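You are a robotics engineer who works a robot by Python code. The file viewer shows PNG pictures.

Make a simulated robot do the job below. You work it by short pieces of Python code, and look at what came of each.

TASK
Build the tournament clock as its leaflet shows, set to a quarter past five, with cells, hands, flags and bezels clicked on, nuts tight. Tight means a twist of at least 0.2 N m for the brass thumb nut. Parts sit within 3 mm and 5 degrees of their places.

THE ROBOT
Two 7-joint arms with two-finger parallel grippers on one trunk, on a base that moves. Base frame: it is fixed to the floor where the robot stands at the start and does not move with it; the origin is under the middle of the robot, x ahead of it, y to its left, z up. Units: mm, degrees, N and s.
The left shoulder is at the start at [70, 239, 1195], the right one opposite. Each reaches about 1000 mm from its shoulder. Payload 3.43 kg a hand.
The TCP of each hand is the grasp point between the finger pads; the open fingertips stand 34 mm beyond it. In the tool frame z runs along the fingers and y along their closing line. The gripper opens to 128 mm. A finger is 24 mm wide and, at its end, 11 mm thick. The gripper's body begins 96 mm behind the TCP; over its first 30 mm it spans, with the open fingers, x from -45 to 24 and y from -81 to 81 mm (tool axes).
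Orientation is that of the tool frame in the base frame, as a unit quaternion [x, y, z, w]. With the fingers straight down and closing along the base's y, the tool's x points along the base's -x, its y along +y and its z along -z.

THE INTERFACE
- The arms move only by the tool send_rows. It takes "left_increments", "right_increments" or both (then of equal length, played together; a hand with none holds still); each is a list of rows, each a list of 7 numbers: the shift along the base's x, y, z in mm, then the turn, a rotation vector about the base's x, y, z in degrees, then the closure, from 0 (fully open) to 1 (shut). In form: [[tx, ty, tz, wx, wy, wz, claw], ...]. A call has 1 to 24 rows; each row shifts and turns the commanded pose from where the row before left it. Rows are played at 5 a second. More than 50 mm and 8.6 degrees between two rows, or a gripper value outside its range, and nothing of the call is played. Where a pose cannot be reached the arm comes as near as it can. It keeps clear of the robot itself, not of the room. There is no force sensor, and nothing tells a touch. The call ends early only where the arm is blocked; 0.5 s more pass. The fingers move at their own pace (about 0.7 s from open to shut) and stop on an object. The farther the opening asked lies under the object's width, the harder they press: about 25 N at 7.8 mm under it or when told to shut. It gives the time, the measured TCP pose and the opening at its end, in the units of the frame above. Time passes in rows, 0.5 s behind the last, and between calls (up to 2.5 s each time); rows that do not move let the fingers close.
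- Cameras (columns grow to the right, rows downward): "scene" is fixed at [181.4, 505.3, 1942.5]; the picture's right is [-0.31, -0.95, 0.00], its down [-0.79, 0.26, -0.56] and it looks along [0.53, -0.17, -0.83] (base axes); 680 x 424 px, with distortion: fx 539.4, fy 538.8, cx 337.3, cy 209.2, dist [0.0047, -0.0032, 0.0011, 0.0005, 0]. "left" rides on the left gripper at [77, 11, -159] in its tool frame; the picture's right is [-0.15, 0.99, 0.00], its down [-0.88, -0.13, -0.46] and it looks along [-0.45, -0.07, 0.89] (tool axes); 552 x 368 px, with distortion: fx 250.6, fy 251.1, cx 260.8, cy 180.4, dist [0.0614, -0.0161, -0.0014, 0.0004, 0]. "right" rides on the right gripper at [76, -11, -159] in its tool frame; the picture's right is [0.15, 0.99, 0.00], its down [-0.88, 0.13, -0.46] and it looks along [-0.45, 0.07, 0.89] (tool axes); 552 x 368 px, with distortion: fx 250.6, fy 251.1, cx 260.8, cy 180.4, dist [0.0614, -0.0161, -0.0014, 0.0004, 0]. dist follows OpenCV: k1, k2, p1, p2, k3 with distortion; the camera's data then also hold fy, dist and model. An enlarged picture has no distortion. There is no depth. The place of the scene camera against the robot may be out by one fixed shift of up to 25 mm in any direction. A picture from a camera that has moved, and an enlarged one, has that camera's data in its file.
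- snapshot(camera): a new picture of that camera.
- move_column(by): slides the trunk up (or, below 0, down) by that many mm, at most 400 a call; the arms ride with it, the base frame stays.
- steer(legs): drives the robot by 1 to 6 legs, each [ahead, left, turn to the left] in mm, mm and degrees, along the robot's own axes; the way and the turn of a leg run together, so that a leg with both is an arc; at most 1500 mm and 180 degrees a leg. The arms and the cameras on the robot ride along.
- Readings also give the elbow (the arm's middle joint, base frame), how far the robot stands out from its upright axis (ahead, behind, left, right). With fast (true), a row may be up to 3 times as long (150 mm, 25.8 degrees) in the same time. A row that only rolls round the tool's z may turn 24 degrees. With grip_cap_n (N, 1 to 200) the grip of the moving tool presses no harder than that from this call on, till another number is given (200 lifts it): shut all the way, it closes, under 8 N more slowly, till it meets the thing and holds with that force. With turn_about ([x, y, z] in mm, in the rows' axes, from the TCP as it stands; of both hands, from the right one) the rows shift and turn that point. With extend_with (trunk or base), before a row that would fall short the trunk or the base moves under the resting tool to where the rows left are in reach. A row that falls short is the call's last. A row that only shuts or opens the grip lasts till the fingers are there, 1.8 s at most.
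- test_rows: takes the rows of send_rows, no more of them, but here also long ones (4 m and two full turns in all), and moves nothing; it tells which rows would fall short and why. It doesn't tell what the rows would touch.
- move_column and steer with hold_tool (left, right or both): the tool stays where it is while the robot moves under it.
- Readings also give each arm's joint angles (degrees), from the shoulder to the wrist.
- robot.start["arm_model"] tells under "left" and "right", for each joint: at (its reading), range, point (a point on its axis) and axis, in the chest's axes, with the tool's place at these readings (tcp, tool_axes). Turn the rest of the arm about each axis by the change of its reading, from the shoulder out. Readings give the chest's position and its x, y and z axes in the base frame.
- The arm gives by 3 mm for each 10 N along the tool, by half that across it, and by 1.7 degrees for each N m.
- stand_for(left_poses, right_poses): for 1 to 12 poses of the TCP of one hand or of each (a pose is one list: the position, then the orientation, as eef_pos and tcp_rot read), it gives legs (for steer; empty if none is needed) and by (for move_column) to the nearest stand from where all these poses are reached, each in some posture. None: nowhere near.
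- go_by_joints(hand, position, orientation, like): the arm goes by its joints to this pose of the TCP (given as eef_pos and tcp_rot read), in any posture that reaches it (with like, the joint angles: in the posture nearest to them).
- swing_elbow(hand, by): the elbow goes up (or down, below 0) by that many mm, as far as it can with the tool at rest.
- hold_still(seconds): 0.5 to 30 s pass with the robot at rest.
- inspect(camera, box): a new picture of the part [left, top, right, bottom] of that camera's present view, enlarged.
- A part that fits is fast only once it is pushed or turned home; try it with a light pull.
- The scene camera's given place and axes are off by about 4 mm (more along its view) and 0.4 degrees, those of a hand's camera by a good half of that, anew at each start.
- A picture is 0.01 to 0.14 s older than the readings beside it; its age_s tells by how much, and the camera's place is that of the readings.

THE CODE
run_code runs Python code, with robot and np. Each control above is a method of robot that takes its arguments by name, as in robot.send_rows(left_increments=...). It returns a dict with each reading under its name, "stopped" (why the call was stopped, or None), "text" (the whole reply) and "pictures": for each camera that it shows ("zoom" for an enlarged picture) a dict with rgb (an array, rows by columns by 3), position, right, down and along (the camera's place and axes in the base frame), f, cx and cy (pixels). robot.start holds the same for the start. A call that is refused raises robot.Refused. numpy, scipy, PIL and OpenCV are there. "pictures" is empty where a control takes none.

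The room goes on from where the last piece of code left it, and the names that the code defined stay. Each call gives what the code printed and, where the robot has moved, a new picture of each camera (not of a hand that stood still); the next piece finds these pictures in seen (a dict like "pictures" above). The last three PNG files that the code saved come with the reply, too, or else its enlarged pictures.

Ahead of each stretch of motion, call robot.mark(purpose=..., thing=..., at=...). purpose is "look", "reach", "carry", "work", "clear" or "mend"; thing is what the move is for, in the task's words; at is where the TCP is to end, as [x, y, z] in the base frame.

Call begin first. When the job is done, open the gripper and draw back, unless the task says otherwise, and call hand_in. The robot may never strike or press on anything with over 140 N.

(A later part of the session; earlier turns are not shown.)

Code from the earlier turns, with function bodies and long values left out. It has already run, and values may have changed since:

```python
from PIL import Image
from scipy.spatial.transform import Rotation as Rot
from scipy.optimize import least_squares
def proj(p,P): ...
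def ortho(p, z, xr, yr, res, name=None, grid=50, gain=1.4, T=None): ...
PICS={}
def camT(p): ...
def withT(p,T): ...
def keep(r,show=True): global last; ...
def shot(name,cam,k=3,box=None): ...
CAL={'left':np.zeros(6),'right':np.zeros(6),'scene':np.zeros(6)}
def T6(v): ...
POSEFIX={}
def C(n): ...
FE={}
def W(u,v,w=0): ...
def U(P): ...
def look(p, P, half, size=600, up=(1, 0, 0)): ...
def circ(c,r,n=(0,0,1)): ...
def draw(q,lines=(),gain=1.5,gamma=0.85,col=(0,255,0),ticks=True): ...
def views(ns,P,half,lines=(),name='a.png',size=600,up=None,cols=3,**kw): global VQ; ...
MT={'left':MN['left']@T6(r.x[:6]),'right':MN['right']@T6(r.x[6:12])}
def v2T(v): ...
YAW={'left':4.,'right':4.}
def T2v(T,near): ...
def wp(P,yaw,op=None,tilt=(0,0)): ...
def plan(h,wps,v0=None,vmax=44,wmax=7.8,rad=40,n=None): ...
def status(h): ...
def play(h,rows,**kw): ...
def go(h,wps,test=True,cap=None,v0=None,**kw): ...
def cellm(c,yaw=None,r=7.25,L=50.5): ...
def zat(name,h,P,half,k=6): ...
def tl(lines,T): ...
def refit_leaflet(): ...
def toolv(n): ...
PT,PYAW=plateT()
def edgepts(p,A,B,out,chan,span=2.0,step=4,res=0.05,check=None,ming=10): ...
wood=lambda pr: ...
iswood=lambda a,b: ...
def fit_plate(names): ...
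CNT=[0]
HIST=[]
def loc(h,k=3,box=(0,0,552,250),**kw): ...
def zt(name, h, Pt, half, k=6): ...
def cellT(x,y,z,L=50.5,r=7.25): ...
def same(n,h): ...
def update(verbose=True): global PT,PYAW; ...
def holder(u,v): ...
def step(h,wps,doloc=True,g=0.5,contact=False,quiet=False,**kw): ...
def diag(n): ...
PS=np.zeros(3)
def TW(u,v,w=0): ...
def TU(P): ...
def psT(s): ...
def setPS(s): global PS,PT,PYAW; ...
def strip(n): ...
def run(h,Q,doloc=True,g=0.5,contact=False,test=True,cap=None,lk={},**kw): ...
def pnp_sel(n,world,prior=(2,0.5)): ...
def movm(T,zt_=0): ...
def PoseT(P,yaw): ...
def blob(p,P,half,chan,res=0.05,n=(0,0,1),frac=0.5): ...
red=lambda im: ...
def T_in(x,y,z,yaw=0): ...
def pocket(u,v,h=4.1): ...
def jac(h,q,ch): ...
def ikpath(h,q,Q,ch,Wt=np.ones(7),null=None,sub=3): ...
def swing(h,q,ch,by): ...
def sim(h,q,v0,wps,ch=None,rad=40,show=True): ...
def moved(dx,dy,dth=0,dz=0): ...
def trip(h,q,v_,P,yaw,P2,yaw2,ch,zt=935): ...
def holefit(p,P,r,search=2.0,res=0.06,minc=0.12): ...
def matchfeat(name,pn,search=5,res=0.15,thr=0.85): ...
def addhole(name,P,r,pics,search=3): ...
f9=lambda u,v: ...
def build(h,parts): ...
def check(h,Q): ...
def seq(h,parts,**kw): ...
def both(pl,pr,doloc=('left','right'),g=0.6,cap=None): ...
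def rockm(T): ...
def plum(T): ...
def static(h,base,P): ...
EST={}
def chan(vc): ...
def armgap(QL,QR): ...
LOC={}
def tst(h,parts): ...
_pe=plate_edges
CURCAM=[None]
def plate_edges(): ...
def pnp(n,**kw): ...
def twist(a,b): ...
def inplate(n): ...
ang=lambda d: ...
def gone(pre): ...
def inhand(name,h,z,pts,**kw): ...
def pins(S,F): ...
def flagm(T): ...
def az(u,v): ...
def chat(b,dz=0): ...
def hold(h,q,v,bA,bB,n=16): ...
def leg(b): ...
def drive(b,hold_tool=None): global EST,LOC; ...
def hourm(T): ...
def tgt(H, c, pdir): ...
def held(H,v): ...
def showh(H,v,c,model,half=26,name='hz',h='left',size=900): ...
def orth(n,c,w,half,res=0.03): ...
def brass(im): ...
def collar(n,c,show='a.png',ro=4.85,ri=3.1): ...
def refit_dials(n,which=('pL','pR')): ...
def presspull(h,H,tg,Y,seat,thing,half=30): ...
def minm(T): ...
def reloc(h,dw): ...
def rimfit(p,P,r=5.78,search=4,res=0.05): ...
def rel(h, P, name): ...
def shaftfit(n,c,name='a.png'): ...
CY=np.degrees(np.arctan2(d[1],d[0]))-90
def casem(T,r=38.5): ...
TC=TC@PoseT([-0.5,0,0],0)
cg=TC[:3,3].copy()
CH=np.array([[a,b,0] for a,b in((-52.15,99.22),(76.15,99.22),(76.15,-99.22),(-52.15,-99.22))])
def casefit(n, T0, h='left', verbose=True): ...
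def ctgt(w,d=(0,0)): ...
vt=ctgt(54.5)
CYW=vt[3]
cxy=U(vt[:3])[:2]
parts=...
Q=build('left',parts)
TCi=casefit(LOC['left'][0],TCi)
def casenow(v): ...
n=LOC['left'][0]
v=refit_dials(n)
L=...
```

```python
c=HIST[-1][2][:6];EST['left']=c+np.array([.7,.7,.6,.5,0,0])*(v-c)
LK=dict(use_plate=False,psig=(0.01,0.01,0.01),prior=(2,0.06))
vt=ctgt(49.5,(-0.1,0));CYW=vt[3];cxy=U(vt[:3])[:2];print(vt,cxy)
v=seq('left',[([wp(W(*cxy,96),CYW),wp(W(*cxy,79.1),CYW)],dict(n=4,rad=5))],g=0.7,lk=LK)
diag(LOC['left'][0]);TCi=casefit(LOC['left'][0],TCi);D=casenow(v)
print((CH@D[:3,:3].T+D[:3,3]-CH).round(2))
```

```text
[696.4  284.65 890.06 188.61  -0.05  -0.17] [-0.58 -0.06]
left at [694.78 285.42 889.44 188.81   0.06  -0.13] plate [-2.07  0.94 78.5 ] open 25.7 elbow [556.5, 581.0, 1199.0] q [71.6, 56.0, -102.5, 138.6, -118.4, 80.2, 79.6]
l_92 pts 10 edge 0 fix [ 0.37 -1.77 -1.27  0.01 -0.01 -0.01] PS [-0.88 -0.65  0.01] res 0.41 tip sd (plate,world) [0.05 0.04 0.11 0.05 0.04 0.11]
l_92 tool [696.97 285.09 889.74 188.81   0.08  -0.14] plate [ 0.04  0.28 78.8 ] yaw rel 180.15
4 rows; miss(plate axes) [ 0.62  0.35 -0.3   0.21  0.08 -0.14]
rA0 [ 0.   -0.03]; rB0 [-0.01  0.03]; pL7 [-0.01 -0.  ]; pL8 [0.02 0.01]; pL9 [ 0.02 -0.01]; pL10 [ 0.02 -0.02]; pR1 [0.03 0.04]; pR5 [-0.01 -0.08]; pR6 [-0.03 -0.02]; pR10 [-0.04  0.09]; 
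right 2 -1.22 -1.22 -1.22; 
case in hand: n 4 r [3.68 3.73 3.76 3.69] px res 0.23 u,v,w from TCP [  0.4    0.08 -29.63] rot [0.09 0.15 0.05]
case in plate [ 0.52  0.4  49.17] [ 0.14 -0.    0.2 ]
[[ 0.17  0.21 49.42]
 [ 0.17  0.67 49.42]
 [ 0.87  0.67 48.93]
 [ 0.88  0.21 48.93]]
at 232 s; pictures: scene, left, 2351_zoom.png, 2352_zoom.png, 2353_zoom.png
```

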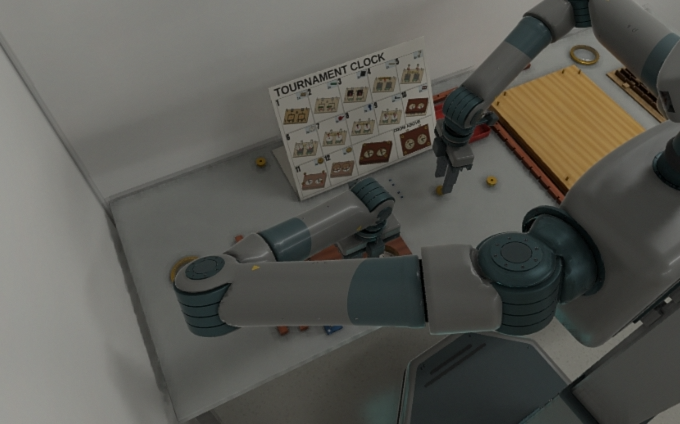

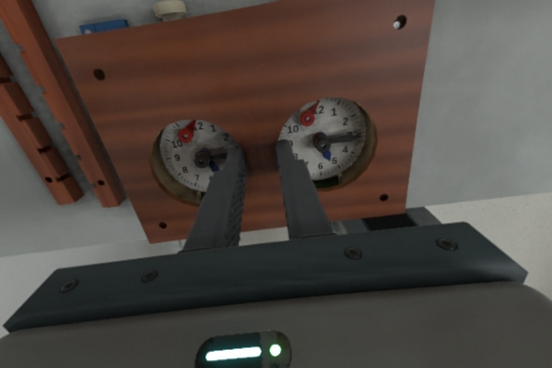

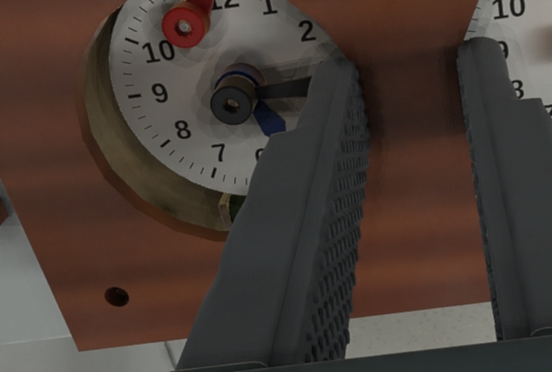

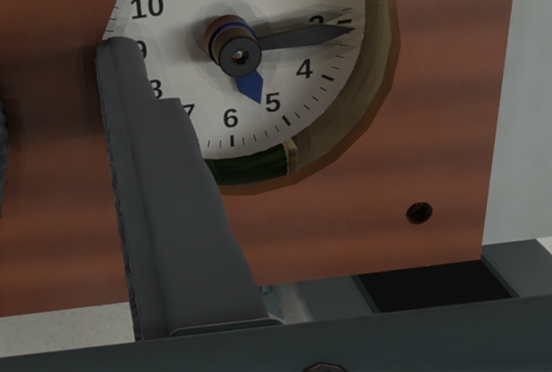

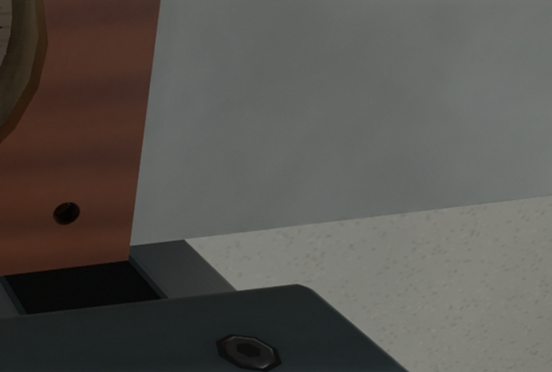

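```python
v=seq('left',[([wp(W(*cxy,78.5),CYW)],dict(n=1)),([wp(W(*cxy,73),CYW)],dict(n=3))],contact=True,lk=LK)
TCi=casefit(LOC['left'][0],TCi);D=casenow(v)
print((CH@D[:3,:3].T+D[:3,3]-CH).round(2))
ns=[]
for i,P in enumerate(CH): zat('ch%d'%i,'left',W(P[0],P[1],43),8);same('ch%d'%i,'left');ns.append(draw(look(C('ch%d'%i),W(P[0],P[1],43),8,400,PT[:3,0]),(),gain=2.5))
Image.fromarray(np.hstack(ns)).save('a.png')
```

```text
left at [693.31 285.1  885.22 188.61   0.03   0.3 ] plate [-3.57  0.84 74.28] open 25.7 elbow [558.0, 584.3, 1196.0] q [71.0, 55.8, -102.6, 137.9, -118.8, 79.8, 79.0]
l_93 pts 0 edge 0 fix [0. 0. 0. 0. 0. 0.] PS [-0.88 -0.65  0.01] res 0.00 tip sd (plate,world) [2.01 2.01 2.   2.01 2.01 2.  ]
l_93 tool [693.31 285.1  885.22 188.61   0.03   0.3 ] plate [-3.57  0.84 74.28] yaw rel 179.95
4 rows; miss(plate axes) [-2.99  0.91  1.28  0.    0.03  0.3 ]
case in hand: n 4 r [3.7  3.74 3.76 3.7 ] px res 0.22 u,v,w from TCP [  0.4    0.09 -29.66] rot [0.23 0.05 0.04]
case in plate [-3.32  0.97 44.62] [ 0.3   0.34 -0.01]
[[-3.3   0.98 45.45]
 [-3.3   0.96 44.69]
 [-3.34  0.96 43.66]
 [-3.34  0.98 44.41]]
at 234 s; pictures: scene, left, a.png
```

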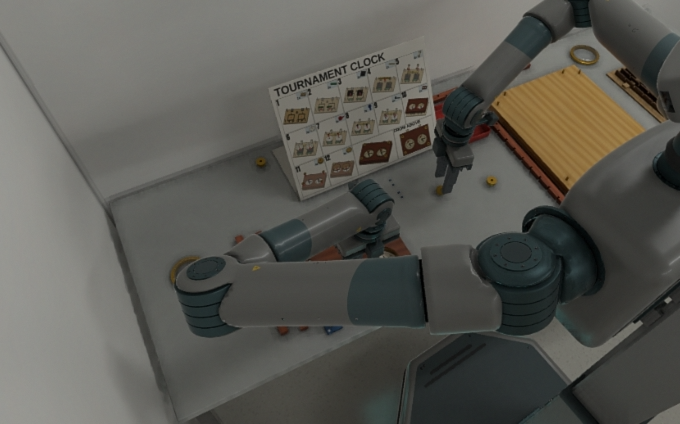

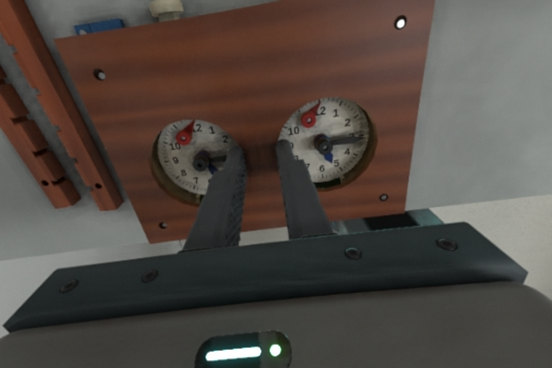

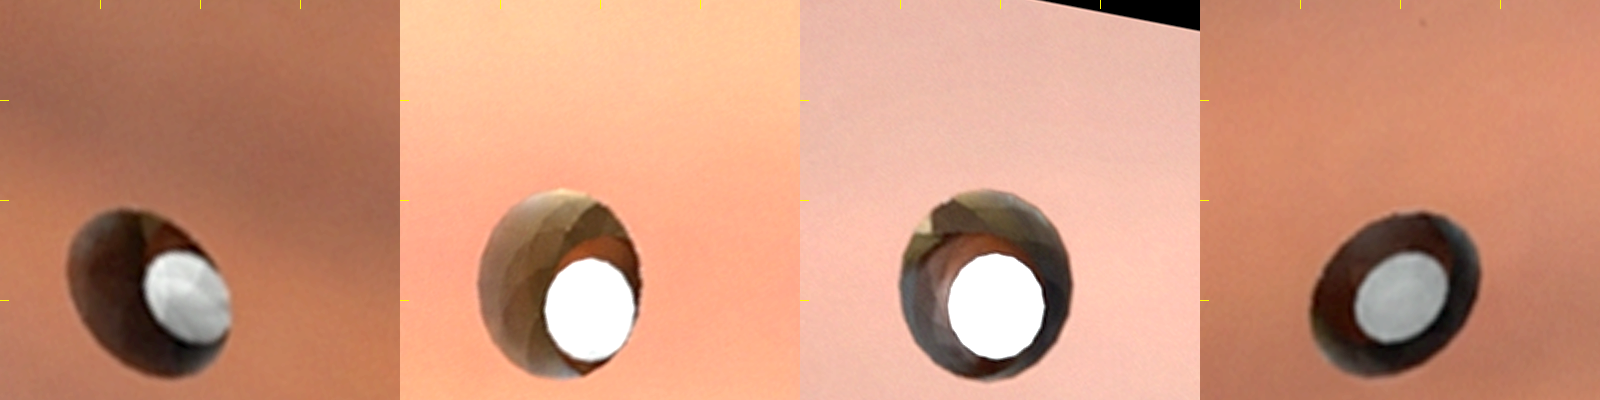

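```python
def reloc(h,dw,**kw):
    n=LOC[h][0];p0=PICS[n];T0=camT(p0)@T6(CAL[h]);POSEFIX[n]=np.r_[T0[:3,:3].T@np.array(dw,float),0,0,0]
    v=pnp(n,**kw);LOC[h]=(n,v,last['time']);print('tool',v,U(v[:3]));return v
v=reloc('left',[4.0,-0.3,-0.6],**LK);diag(LOC['left'][0]);D=casenow(v)
for i,P in enumerate(CH): same('ch%d'%i,'left')
for i,uv in enumerate([(188,297),(590-400,309),(997-800,306),(1401-1200,298)]): pass
tips=[]
for i,P in enumerate(CH):
    q=look(C('ch%d'%i),W(P[0],P[1],42),8,400,PT[:3,0]);tips.append(draw(q,circ(W(P[0],P[1],41.5),2),gain=1.5))
Image.fromarray(np.hstack(tips)).save('a.png')
```

```text
l_93 pts 13 edge 0 fix [ 0.11 -3.96 -0.5   0.06 -0.06  0.06] PS [-0.88 -0.65  0.01] res 0.71 tip sd (plate,world) [0.05 0.04 0.09 0.05 0.04 0.09]
tool [697.22 285.16 883.76 188.53   0.05   0.24] [ 0.29  0.32 72.82]
rA0 [-0.07 -0.01]; rB0 [-0.07  0.04]; pL1 [-0.01 -0.09]; pL7 [0.03 0.02]; pL8 [0.06 0.02]; pL9 [ 0.08 -0.01]; pL10 [ 0.09 -0.03]; pR1 [0.02 0.05]; pR2 [0.06 0.04]; pR4 [-0.02 -0.04]; pR5 [-0.05 -0.1 ]; pR6 [-0.05 -0.01]; pR10 [-0.07  0.08]; 

case in plate [ 0.58  0.45 43.16] [ 0.31  0.28 -0.08]
at 234 s; pictures: a.png
```

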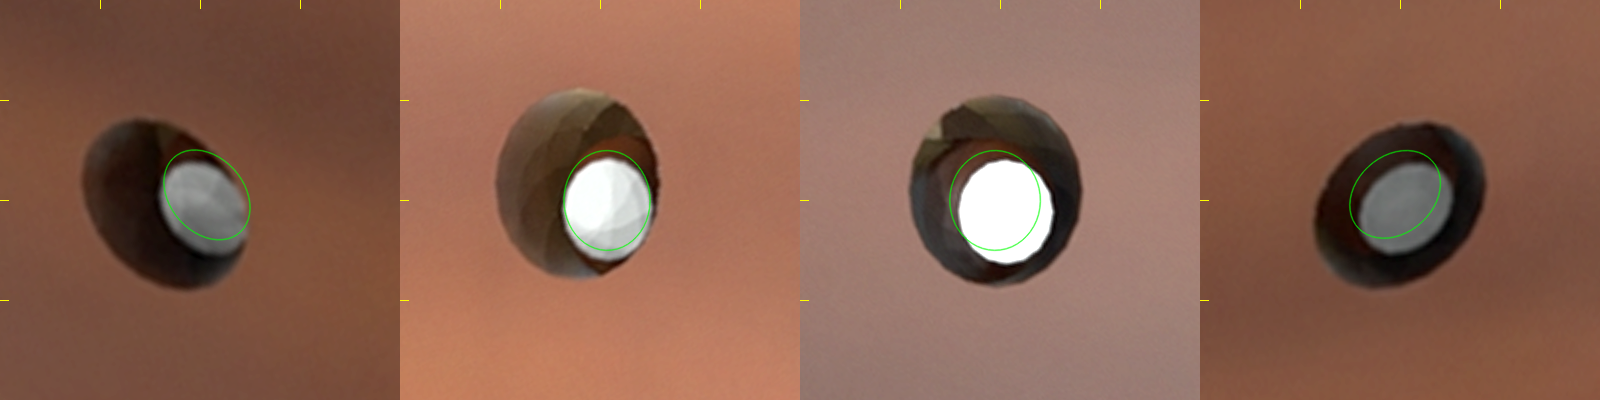

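```python
EST['left'][:3]+=0.8*(v[:3]-EST['left'][:3]);cxy=cxy+[-0.3,-0.15]
def loc2(h,dw,**kw):
    CNT[0]+=1;n='%s_%d'%(h[0],CNT[0]);shot(n,h,3,[0,0,552,250]);LOC[h]=(n,None,last['time']);v=reloc(h,dw,**kw);YAW[h]=v[3];return v
seq('left',[([wp(W(*cxy,64.9),CYW)],dict(n=4))],contact=True,doloc=False)
v=loc2('left',[3.2,0,-0.5],**LK);TCi=casefit(LOC['left'][0],TCi);D=casenow(v)
print((CH@D[:3,:3].T+D[:3,3]-CH).round(2))
zt('cz','left',[0,0,32],60);V=views([withT(PICS['cz'],MT['left'])],[0,0,32],60,(),size=1000,up=np.array([1,0,0.]))
```

```text
left at [694.3  284.55 877.88 188.4    0.01   0.12] plate [-2.68  0.15 66.93] open 25.7 elbow [558.1, 581.4, 1189.3] q [70.1, 55.6, -102.9, 137.3, -119.9, 79.4, 78.8]
4 rows; miss(plate axes) [-1.79  0.36  2.03 -0.21  0.01  0.12]
l_94 pts 14 edge 0 fix [ 0.36 -2.91  0.26  0.   -0.1   0.01] PS [-0.88 -0.65 -0.01] res 1.06 tip sd (plate,world) [0.05 0.04 0.09 0.05 0.04 0.09]
tool [696.77 284.5  876.31 188.34   0.1    0.11] [-0.25 -0.27 65.37]
case in hand: n 2 r [3.39 3.55] px res 0.0 u,v,w from TCP [ -0.75   0.57 -30.42] rot [0.23 0.36 0.72]
case in plate [-1.05  0.37 34.96] [0.35 0.46 0.42]
[[-1.78 -0.03 35.98]
 [-1.79  0.93 34.96]
 [-0.32  0.94 33.75]
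 [-0.31 -0.02 34.77]]
at 235 s; pictures: scene, left, a.png
```

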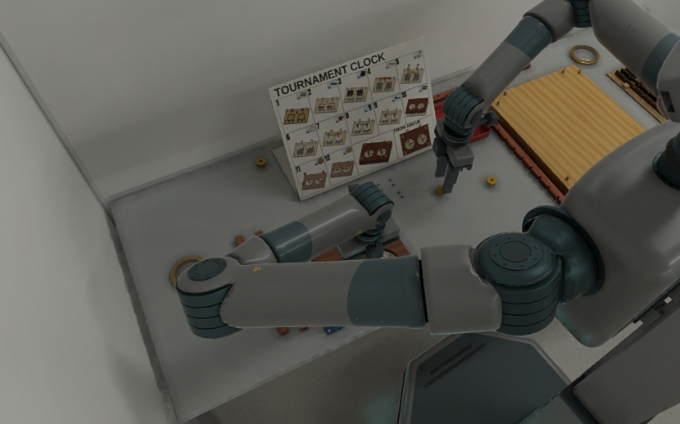

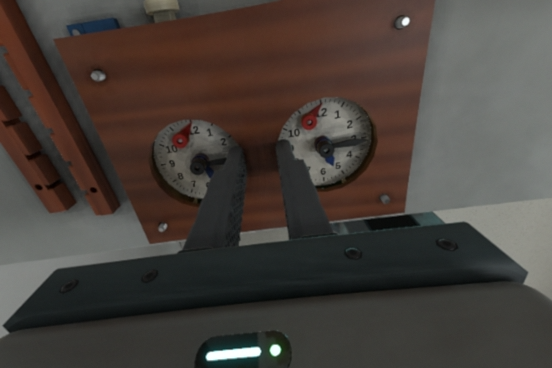

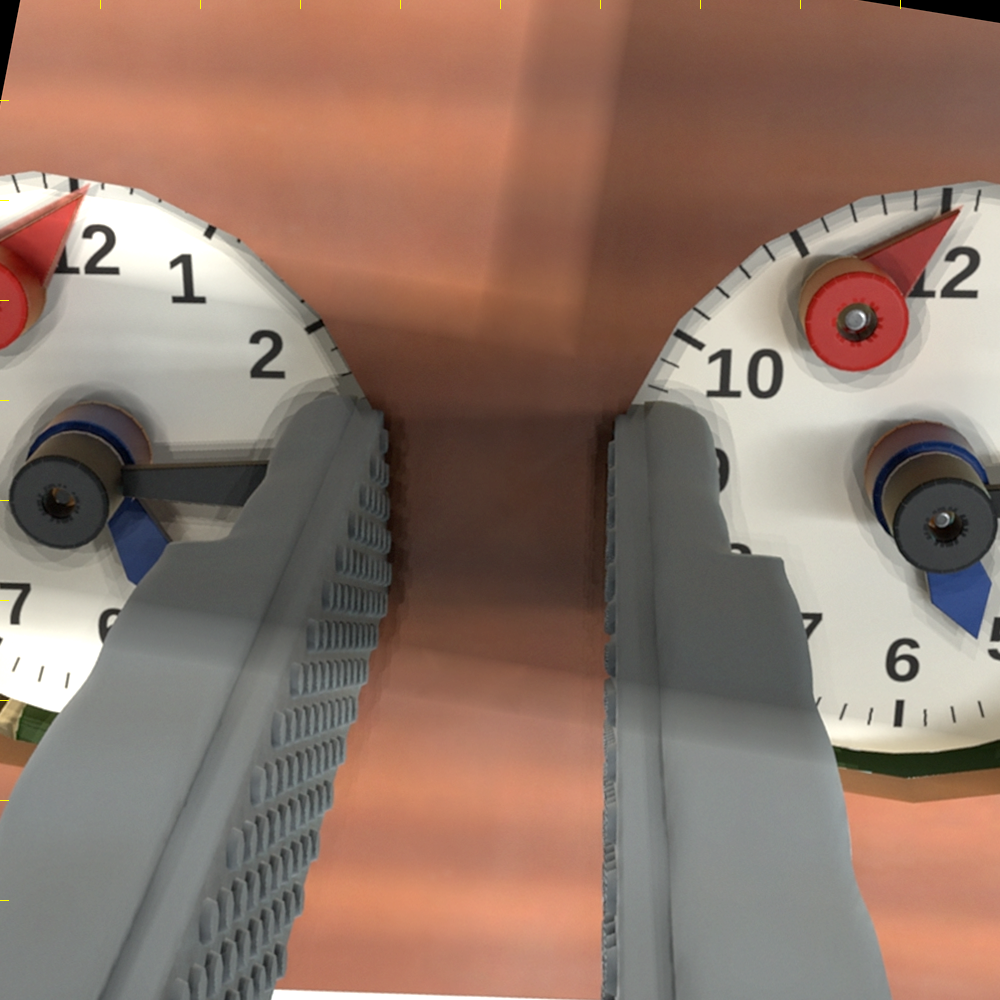

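```python
seq('left',[([wp(W(*cxy,64.2),CYW)],dict(n=1)),('grip',0),('grip',0),('grip',0)],contact=True,doloc=False,cap=1)
v=loc2('left',[3.0,0,-0.5],**LK)
T_=np.linalg.inv(v2T(v))@PT
def caseh(n,w0,name='a.png'):
    return ortho(C(n),w0,(-90,120),(-135,135),0.2,name=name,grid=0,gain=1.8,T=PT)
V=views([LOC['left'][0]],W(14,0,29.7),135,casem(PoseT(W(0,0,29.7),PYAW),39),size=1300)
```

```text
left at [694.48 285.51 877.29 188.33   0.04   0.27] plate [-2.36  1.07 66.35] open 25.8 elbow [557.4, 580.4, 1191.8] q [70.0, 55.5, -102.9, 137.1, -119.7, 79.3, 78.7]
4 rows; miss(plate axes) [-1.47  1.29  2.15 -0.27  0.04  0.27]
l_95 pts 13 edge 0 fix [ 1.42 -2.86  0.36  0.01 -0.06 -0.03] PS [-0.87 -0.65 -0.02] res 0.84 tip sd (plate,world) [0.05 0.04 0.08 0.05 0.04 0.08]
tool [696.88 284.28 875.63 188.33   0.11   0.26] [-0.17 -0.5  64.69]
at 236 s; pictures: scene, a.png
```

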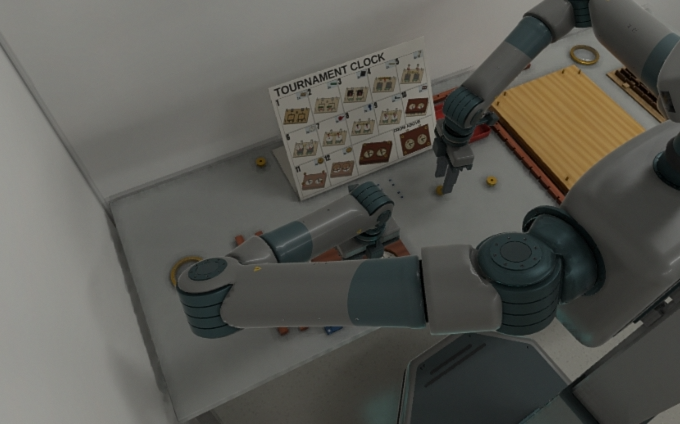

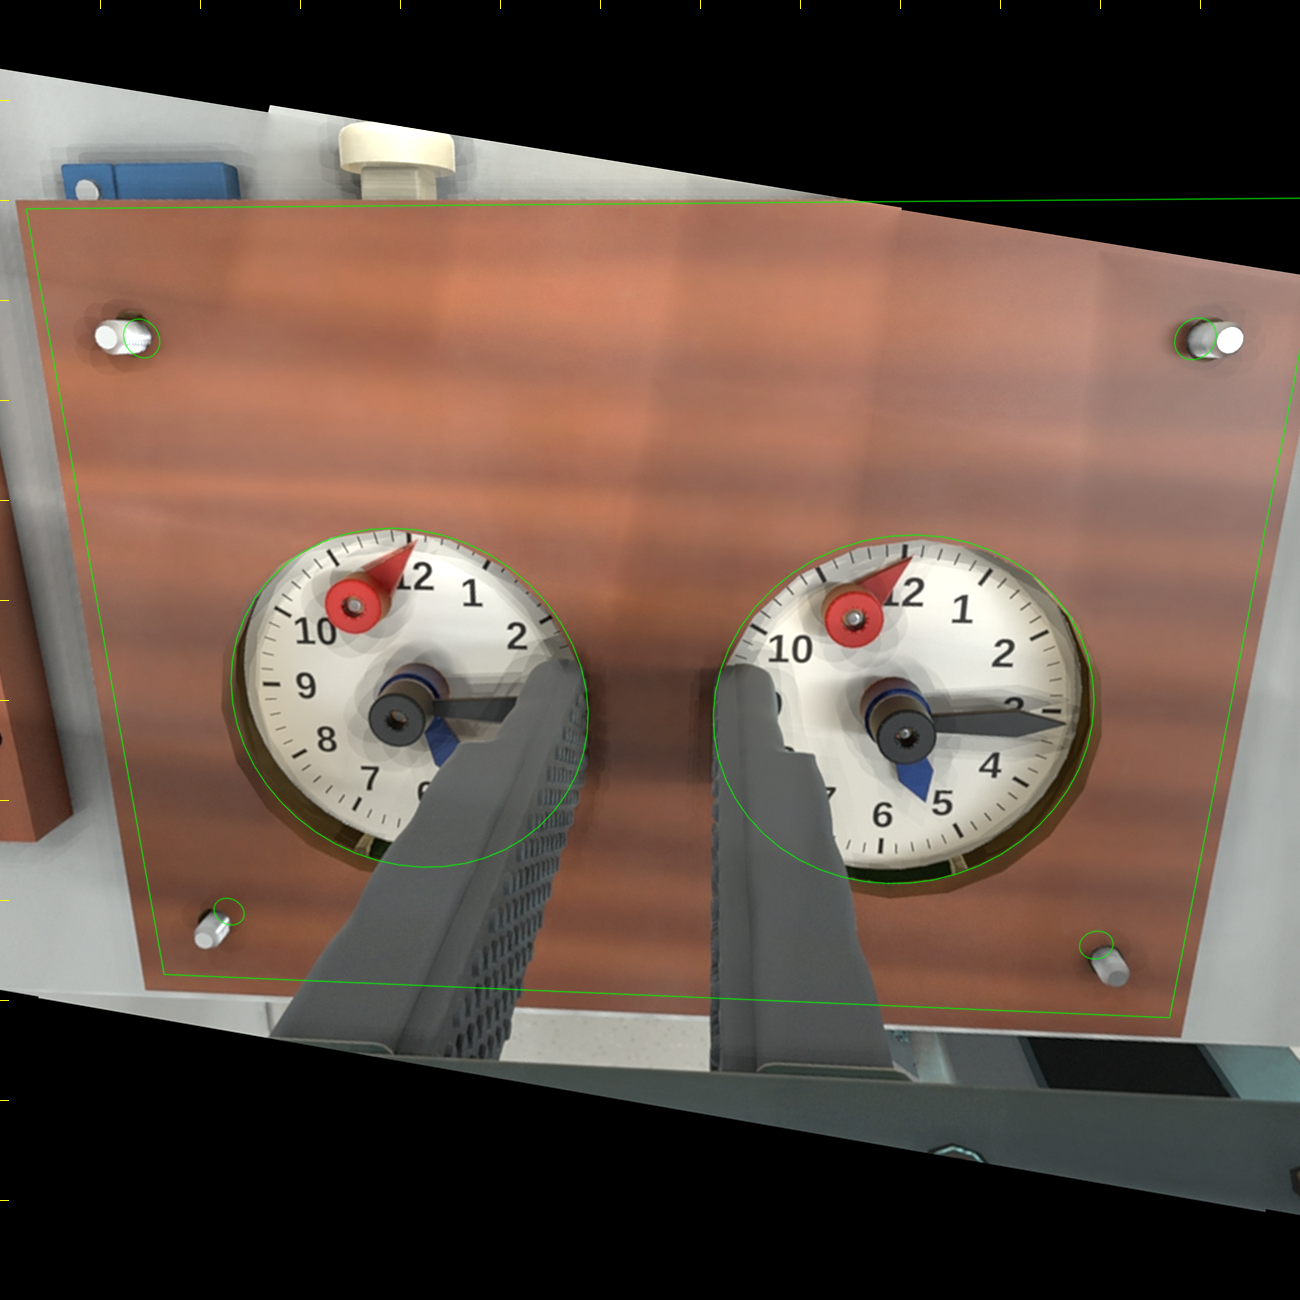

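```python
seq('left',[('grip',32)],contact=True,doloc=False)
v=loc2('left',[3.0,0,-0.8],**LK)
V=views([LOC['left'][0]],W(14,0,29.7),135,casem(PoseT(W(0,0,29.7),PYAW),39),size=1300)
zat('S12','scene',W(-60,110,10),50);V=views(['S12'],W(-60,110,10),50,(),size=700,name='b.png')
```

```text
left at [694.69 284.83 876.13 188.41   0.09   0.23] plate [-2.26  0.37 65.19] open 32.4 elbow [557.4, 580.4, 1191.8] q [70.1, 55.5, -102.8, 137.2, -119.7, 79.5, 78.7]
1 rows; miss(plate axes) [-1.37  0.58  0.99 -0.2   0.09  0.23]
l_96 pts 12 edge 0 fix [ 1.59 -1.85 -2.03  0.04 -0.17  0.07] PS [-0.88 -0.65 -0.01] res 3.29 tip sd (plate,world) [0.07 0.05 0.11 0.06 0.06 0.11]
tool [697.39 283.74 877.02 188.27   0.2    0.19] [ 0.25 -1.12 66.08]
at 237 s; pictures: scene, left, a.png, b.png
```

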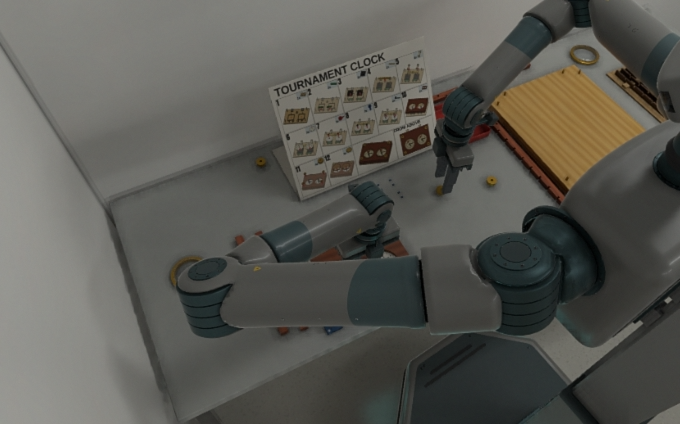

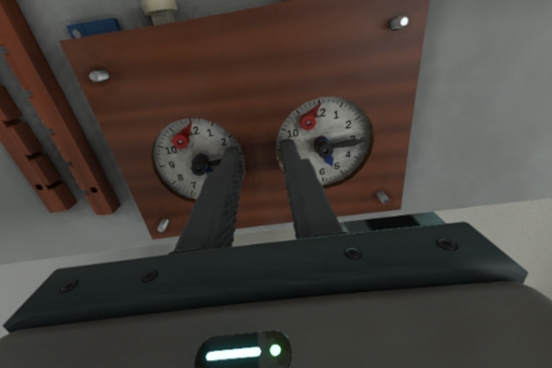

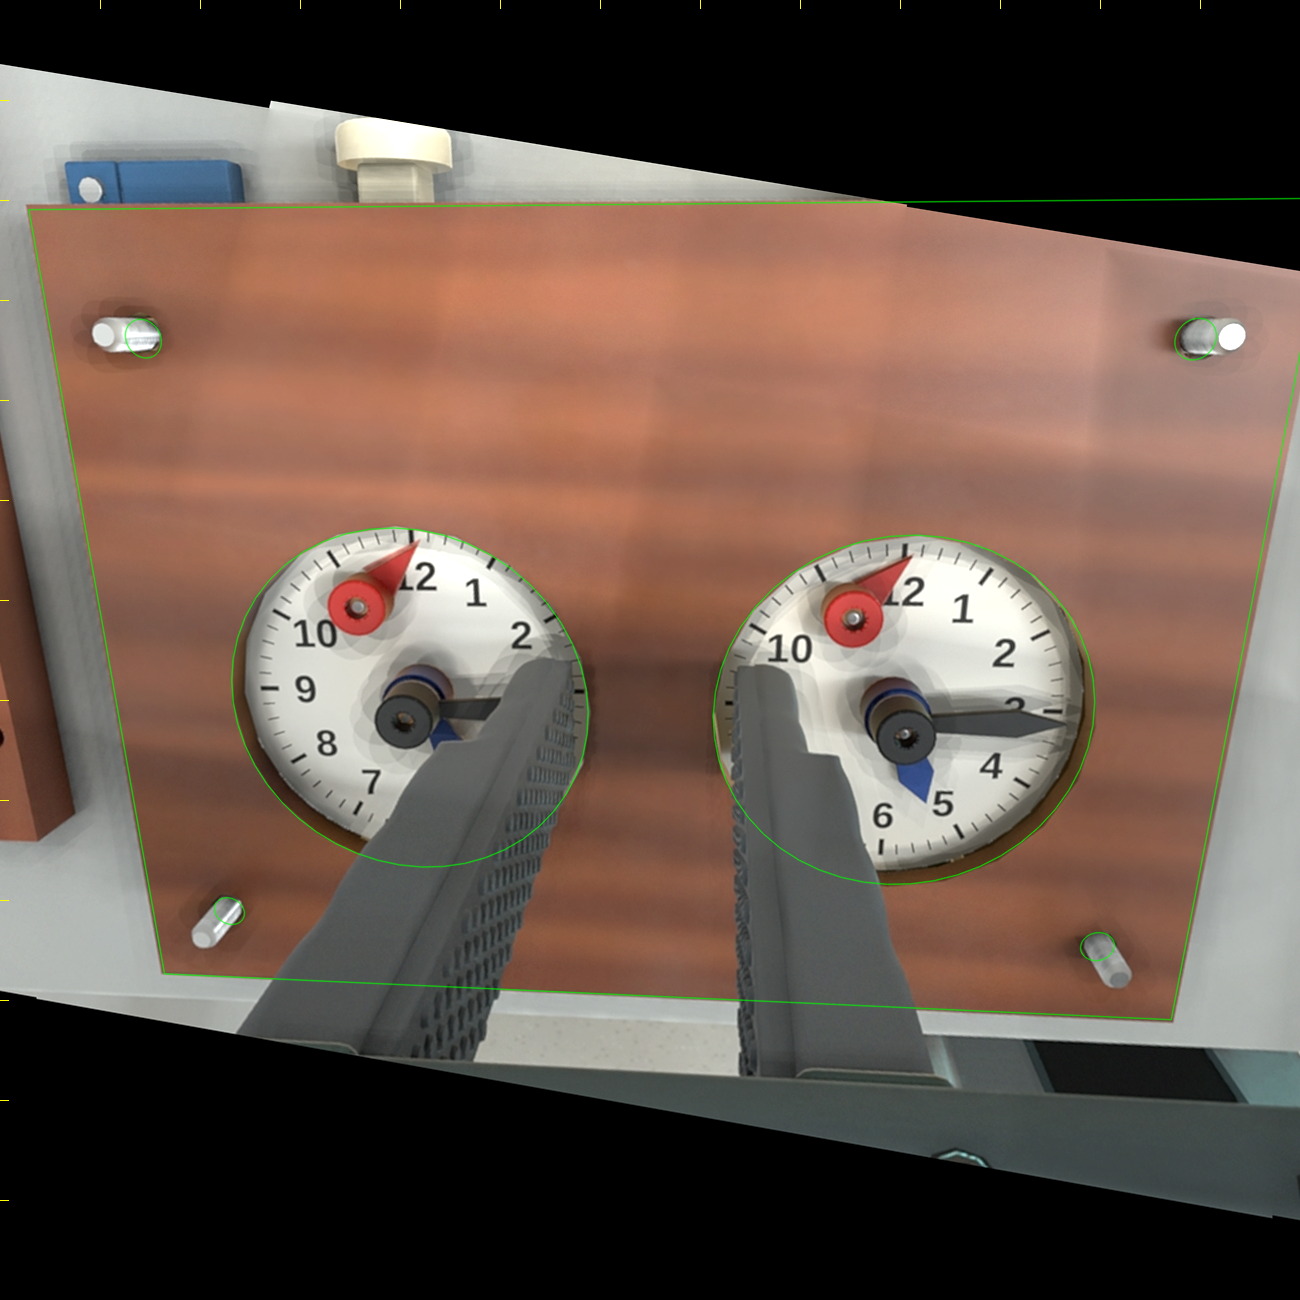

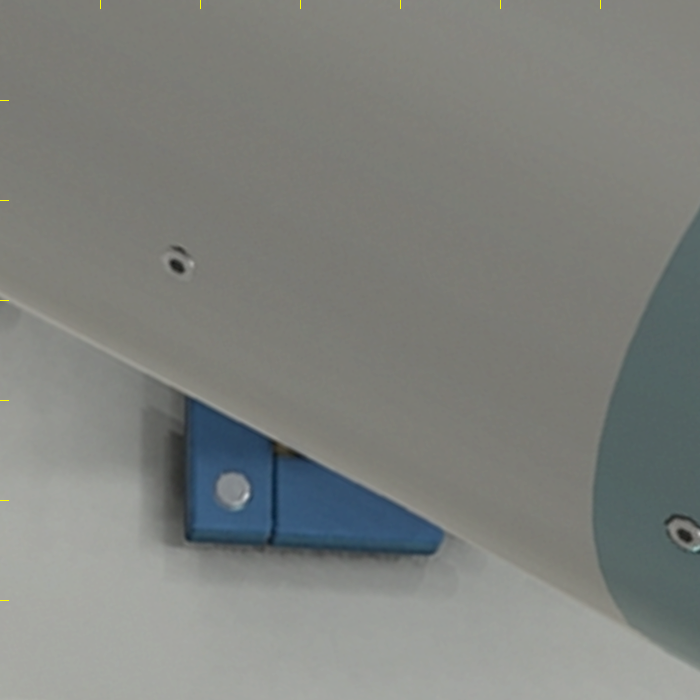

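```python
def pose_from(n,ks,prior=(3,0.1)):
    p0=PICS[n];h=p0['cam'];T0=camT(p0)@T6(CAL[h]);ks=[k for k in ks if n in FE[k]['obs']]
    P=np.array([FE[k]['P'] for k in ks]);uv=np.array([FE[k]['obs'][n] for k in ks])
    def res(x):
        T=T0@T6(x);c=(P-T[:3,3])@T[:3,:3];return np.r_[((c[:,:2]/c[:,2:]-(uv-[p0['cx'],p0['cy']])/p0['f'])*c[:,2:]).ravel()/0.05,x/np.repeat(prior,3)]
    r=least_squares(res,POSEFIX[n],loss='soft_l1');POSEFIX[n]=r.x;v=toolv(n);print(n,len(ks),'rms %.2f'%np.sqrt(np.mean(r.fun**2)),U(v[:3]),v[3:]);return v
def dialpose(n,pre):
    ks=[k for k in FE if k[:2]==pre and n in FE[k]['obs']];c0=W(0,52.3 if pre=='pL' else -52.3,19.75);p=C(n)
    P=np.array([FE[k]['P'] for k in ks])-c0;uv=np.array([FE[k]['obs'][n] for k in ks])
    r=least_squares(lambda x:np.r_[(proj(p,c0+x[:3]+Rot.from_rotvec(x[3:],degrees=True).apply(P))-uv).ravel()/0.2,x[3:5]/3],np.zeros(6))
    print(pre,len(ks),'shift',r.x[:3]@PT[:3,:3],'rot',r.x[3:]@PT[:3,:3],'rms %.2f'%np.sqrt(np.mean(r.fun**2)))
for n in ('l_94','l_95','l_96'):
    v=pose_from(n,[k for k in FE if k[:2]!='pL']);dialpose(n,'pL')
LOC['left']=('l_96',v,last['time'])
zt('cz2','left',[0,0,32],60)
V=views([withT(PICS['l_95'],MT['left']),withT(PICS['l_96'],MT['left'])],[0,-52,40],48,(),size=850,up=np.array([1,0,0.]))
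```

```text
l_94 9 rms 0.91 [-0.13 -0.22 65.39] [188.32   0.07   0.15]
pL 5 shift [ 0.35 -0.19  0.45] rot [-0.01 -0.16 -0.22] rms 0.11
l_95 9 rms 0.90 [-0.06 -0.44 64.75] [188.32   0.07   0.28]
pL 4 shift [ 0.22  0.04 -0.01] rot [-0.05  0.3   0.01] rms 0.13
l_96 9 rms 2.67 [-0.02 -1.23 65.93] [188.26   0.29   0.02]
pL 3 shift [ 0.41 -1.3   2.48] rot [ 1.96 -0.07  0.12] rms 0.30
at 237 s; pictures: a.png
```

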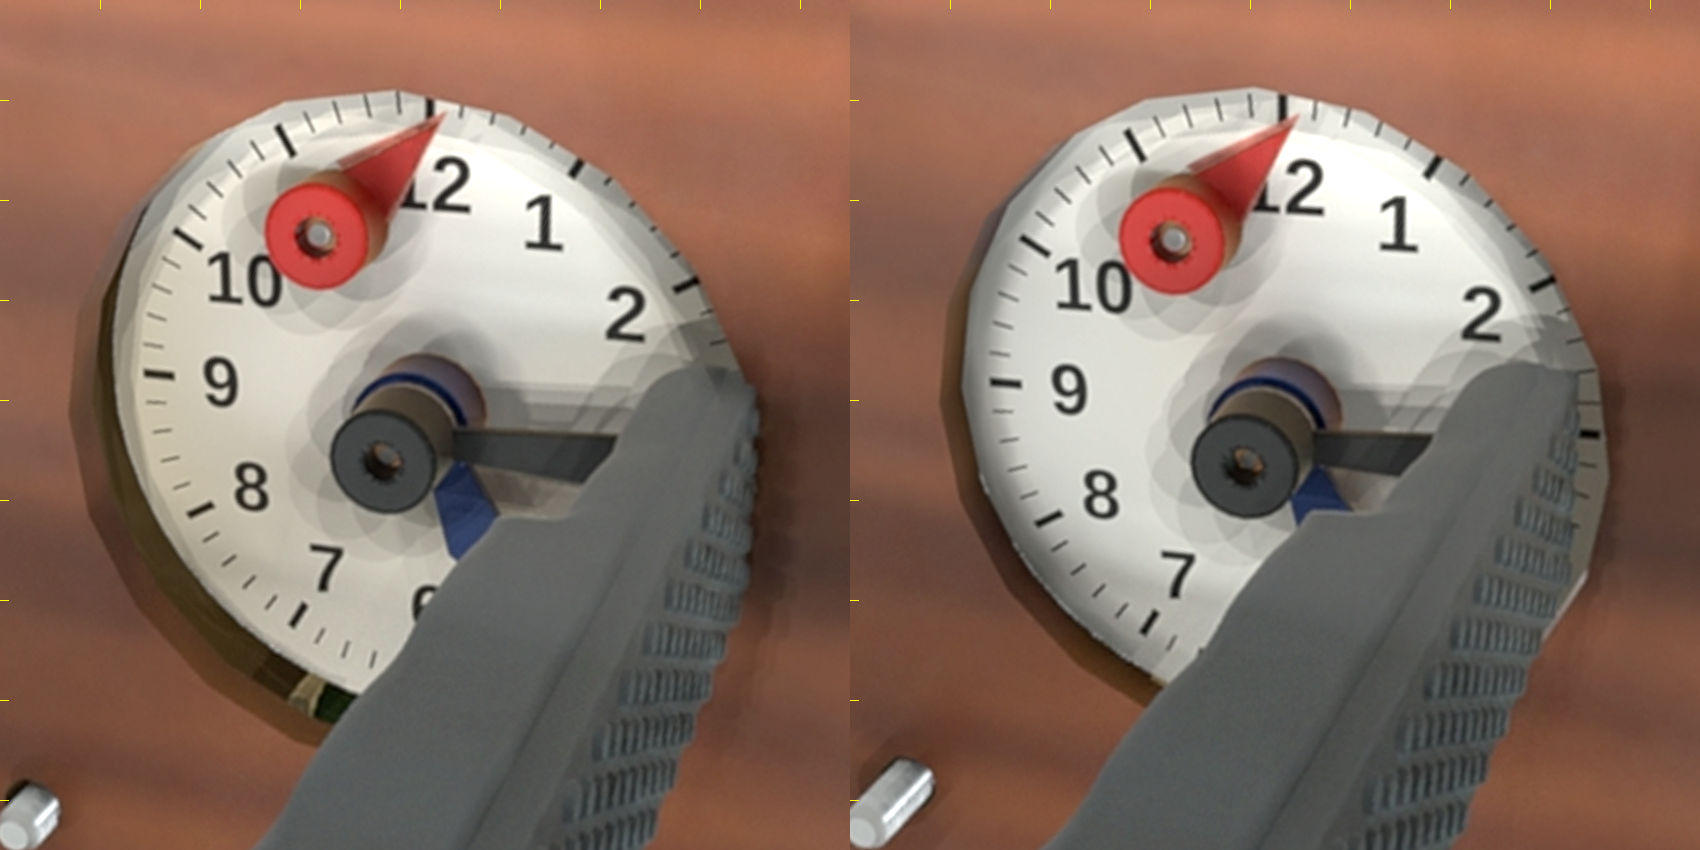

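```python
robot.mark(purpose='clear',thing='case',at=list(W(0,0,100)))
seq('left',[([wp(W(*cxy,100),CYW,36)],dict(n=3))],doloc=False,cap=25)
v=loc2('left',[3.0,0,-0.5],**LK);n=LOC['left'][0]
v=pose_from(n,[k for k in FE if k[:2]!='pL']);dialpose(n,'pL')
hs=sum([hourm(PoseT(W(0,s,28.8),PYAW+202.5))+minm(PoseT(W(0,s,37.6),PYAW-90))+flagm(PoseT(W(21.64,s+10.55,28.8),PYAW-45)) for s in (52.3,-52.3)],[])
V=views([n],W(14,0,29.7),135,casem(PoseT(W(0,0,29.7),PYAW),39),size=1300)
zat('dl','left',W(0,52,25),45);same('dl','left');V=views(['dl'],W(0,52,25),45,hs,size=900,name='b.png')
```

```text
left at [694.67 284.72 911.04 188.36   0.02   0.38] plate [ -2.29   0.26 100.1 ] open 35.3 elbow [557.0, 584.9, 1212.6] q [74.2, 56.2, -101.4, 139.9, -114.7, 81.6, 79.3]
3 rows; miss(plate axes) [-1.41  0.47  0.1  -0.24  0.02  0.38]
l_97 pts 12 edge 0 fix [-0.41 -2.38 -2.78 -0.02  0.23  0.15] PS [-0.88 -0.65  0.  ] res 2.37 tip sd (plate,world) [0.12 0.16 0.21 0.1  0.17 0.21]
tool [698.01 284.39 912.44 188.34  -0.25   0.4 ] [  0.96  -0.57 101.5 ]
l_97 8 rms 2.89 [  0.04  -1.49 100.53] [188.26   0.17   0.09]
pL 4 shift [ 0.14 -1.27  1.28] rot [ 0.21 -0.42 -0.17] rms 0.09
at 238 s; pictures: scene, left, a.png, b.png
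```

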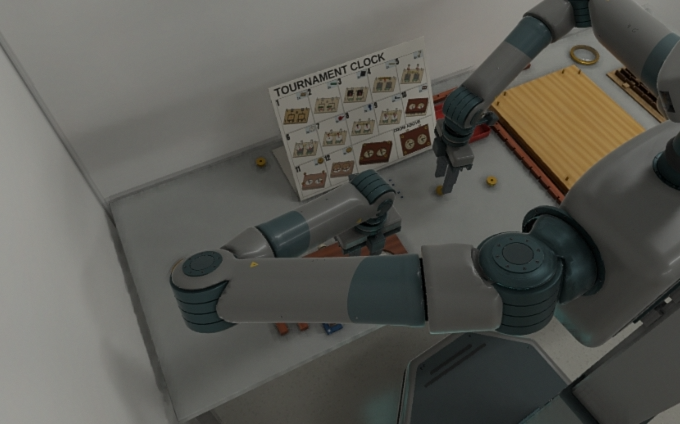

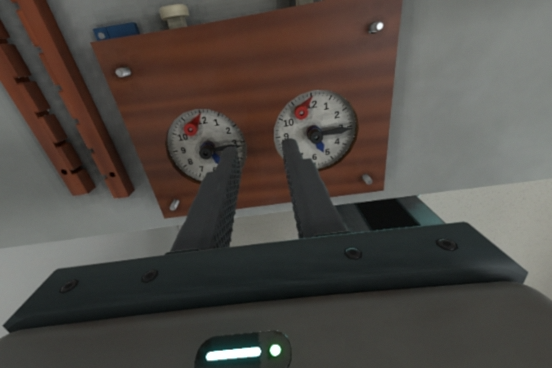

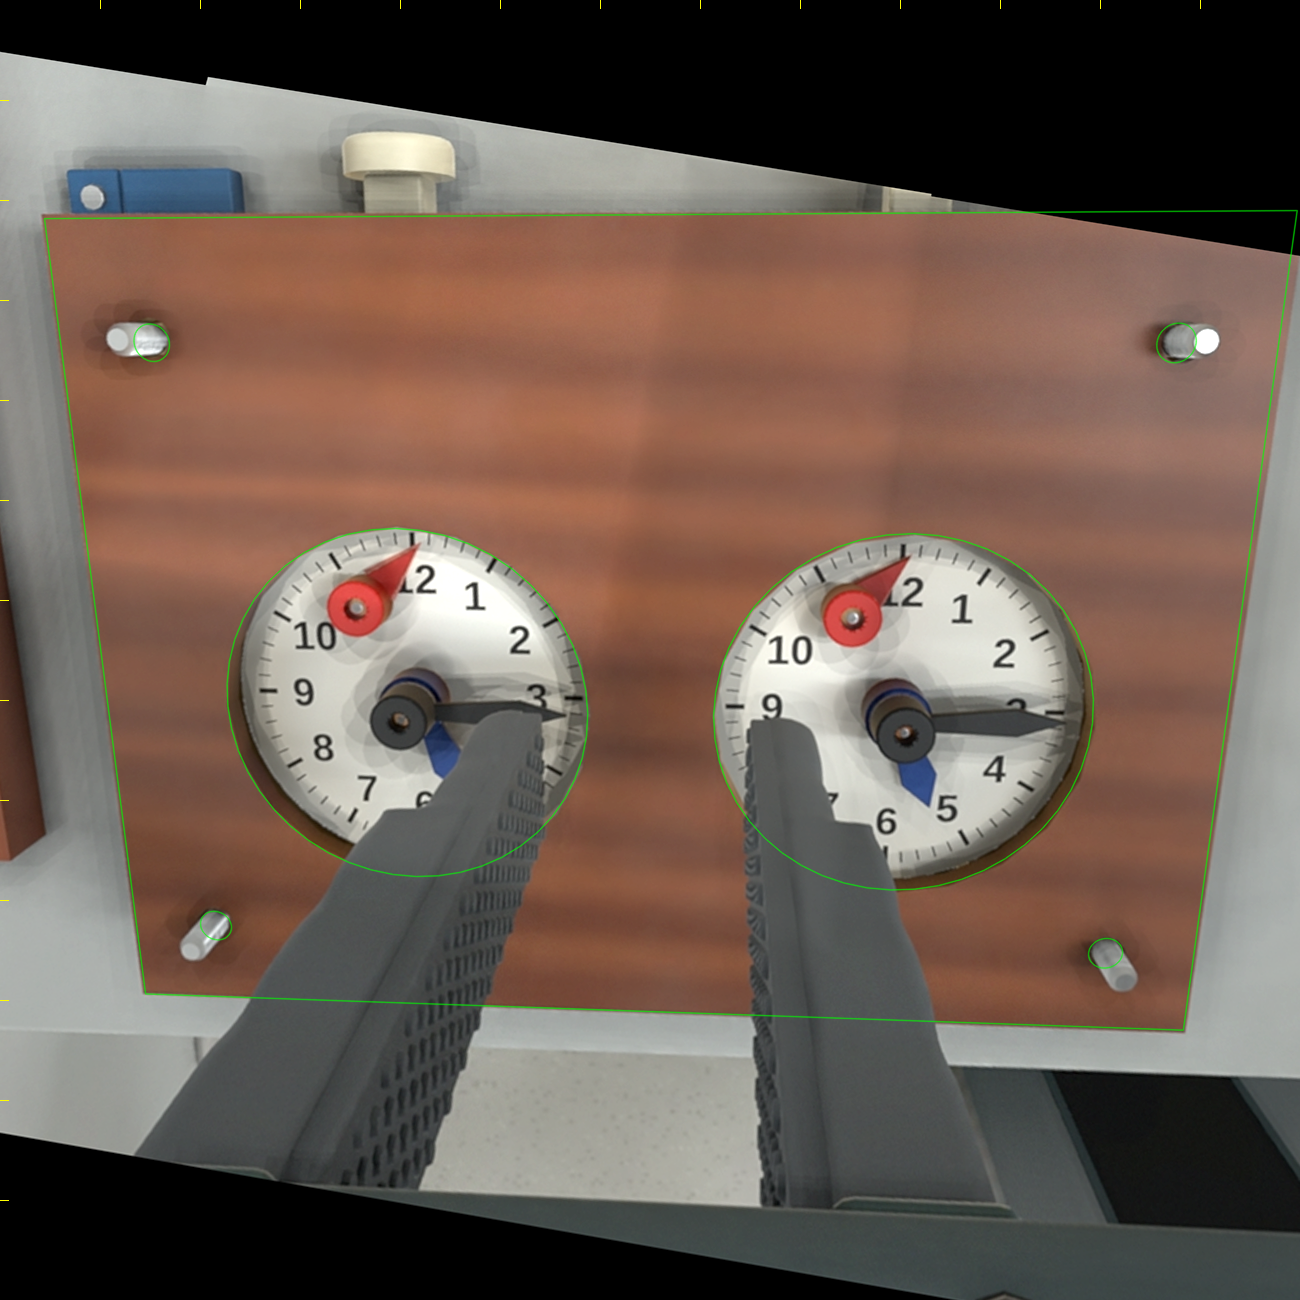

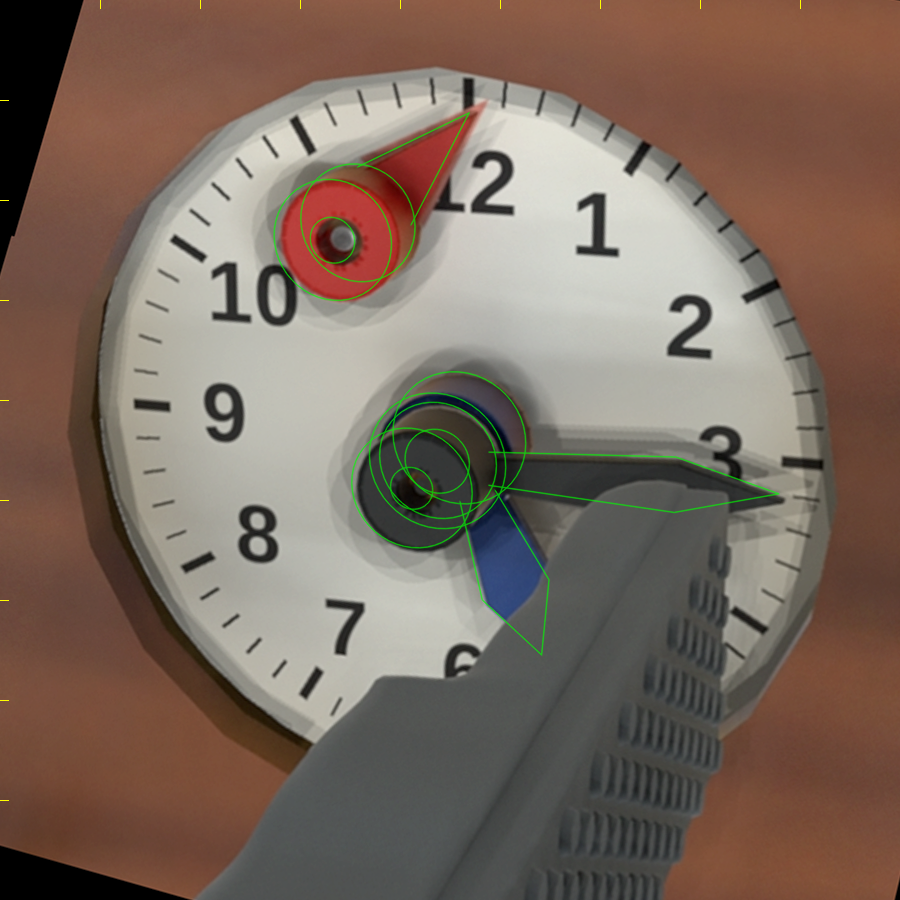

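```python
Tc=casefit('cg2',np.linalg.inv(v2T(np.array([987.1,582.8,860.5,190.2,0,0])))@TC)
iscase=lambda a,b:0.2<(a[0]-a[2])/(a[0]+a[2]+1)<0.6 and 0.45<a[1]/a[0]<0.74 and a[0]>35 and (b[0]-b[2])/(b[0]+b[2]+1)<0.16
p=withT(PICS['cg2'],np.linalg.inv(Tc)@MT['left']);CE={'near':-71.1,'far':98.9,'left':118.1,'right':-118.1}
def cedges(CE,w=0): return {'near':([CE['near'],-112,w],[CE['near'],112,w],[-1,0,0]),'far':([CE['far'],-112,w],[CE['far'],112,w],[1,0,0]),'left':([-66,CE['left'],w],[94,CE['left'],w],[0,1,0]),'right':([-66,CE['right'],w],[94,CE['right'],w],[0,-1,0])}
for k,(A,B,o) in cedges(CE).items():
    e=edgepts(p,A,B,o,wood,check=iscase);t=np.array([x[1] for x in e]);print(k,len(t),np.median(t).round(2),t[:3].round(2),t[-3:].round(2));CE[k]+=np.median(t)*sum(o)
print(CE)
_pe_old=_pe;iswood_old=iswood
def _pe(): return {k:(W(*A),W(*B),PT[:3,:3]@o) for k,(A,B,o) in cedges(CE,29.7).items()}
def plate_edges():
    d=_pe();c=CURCAM[0]
    return d if c is None else {k:v for k,v in d.items() if (c-v[0])@v[2]<-2}
iswood=iscase
v=refit_dials('l_97');diag('l_97');print(U(v[:3]),v[3:])
```

```text
case in hand: n 4 r [3.67 3.73 3.75 3.69] px res 0.19 u,v,w from TCP [  0.4    0.11 -29.59] rot [0.07 0.14 0.08]
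near 26 -0.15 [-0.16 -0.13 -0.19] [-0.13 -0.1   0.03]
far 32 0.23 [0.24 0.24 0.24] [0.22 0.22 0.21]
left 40 0.06 [0.03 0.08 0.05] [0.07 0.06 0.06]
right 28 0.1 [0.05 0.05 0.04] [0.12 0.11 0.13]
{'near': np.float64(-70.95044725647662), 'far': np.float64(99.13249698933237), 'left': np.float64(118.16453599322726), 'right': np.float64(-118.19511958075113)}
l_97 pts 3 edge 116 fix [ 0.24 -3.1  -0.84 -0.06 -0.04 -0.  ] PS [-0.68  0.14 -0.12] res 0.44 tip sd (plate,world) [0.06 0.07 0.05 0.17 0.13 0.05]
pL 4 shift [-0.26 -0.88  0.09] rms 0.01 centre [ 0.41 51.57] rot -0.37
pR 5 shift [0.36 0.52 0.25] rms 0.03 centre [ -1.09 -51.66] rot 0.65
l_97 pts 12 edge 116 fix [ 0.2  -3.07 -0.83 -0.06 -0.03 -0.  ] PS [-0.68  0.16 -0.12] res 0.36 tip sd (plate,world) [0.05 0.05 0.04 0.15 0.11 0.04]
jFL [-0.06  0.05]; rA0 [ 0.04 -0.04]; rB0 [ 0.03 -0.01]; pL7 [-0.04 -0.02]; pL8 [-0.    0.02]; pL9 [ 0.01 -0.  ]; pL10 [ 0.02 -0.  ]; pR1 [-0.    0.01]; pR2 [0.04 0.03]; pR4 [-0.03  0.02]; pR5 [-0.02 -0.07]; pR10 [0.02 0.  ]; 
near 32 -0.01 -0.00 0.01; far 41 0.01 -0.01 0.05; left 40 -0.06 0.02 0.01; right 32 -0.04 0.01 0.05; 
[ 0.42 -1.11 99.49] [188.35   0.05   0.44]
at 238 s; pictures: none, as the robot has not moved
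```

```python
LOC['left']=('l_97',v,last['time']);ims=[];QS=[]
for i,P in enumerate(CH):
    zat('st%d'%i,'left',W(P[0],P[1],36),10);same('st%d'%i,'left');q=look(C('st%d'%i),W(P[0],P[1],37),10,500,PT[:3,0]);QS.append(q)
    ims.append(draw(q,circ(W(P[0],P[1],41.9),2)+circ(W(P[0],P[1],29.7),3.65),gain=1.2))
Image.fromarray(np.vstack([np.hstack([ims[1],ims[2]]),np.hstack([ims[0],ims[3]])])).save('a.png')
```

```text
at 238 s; pictures: a.png
```

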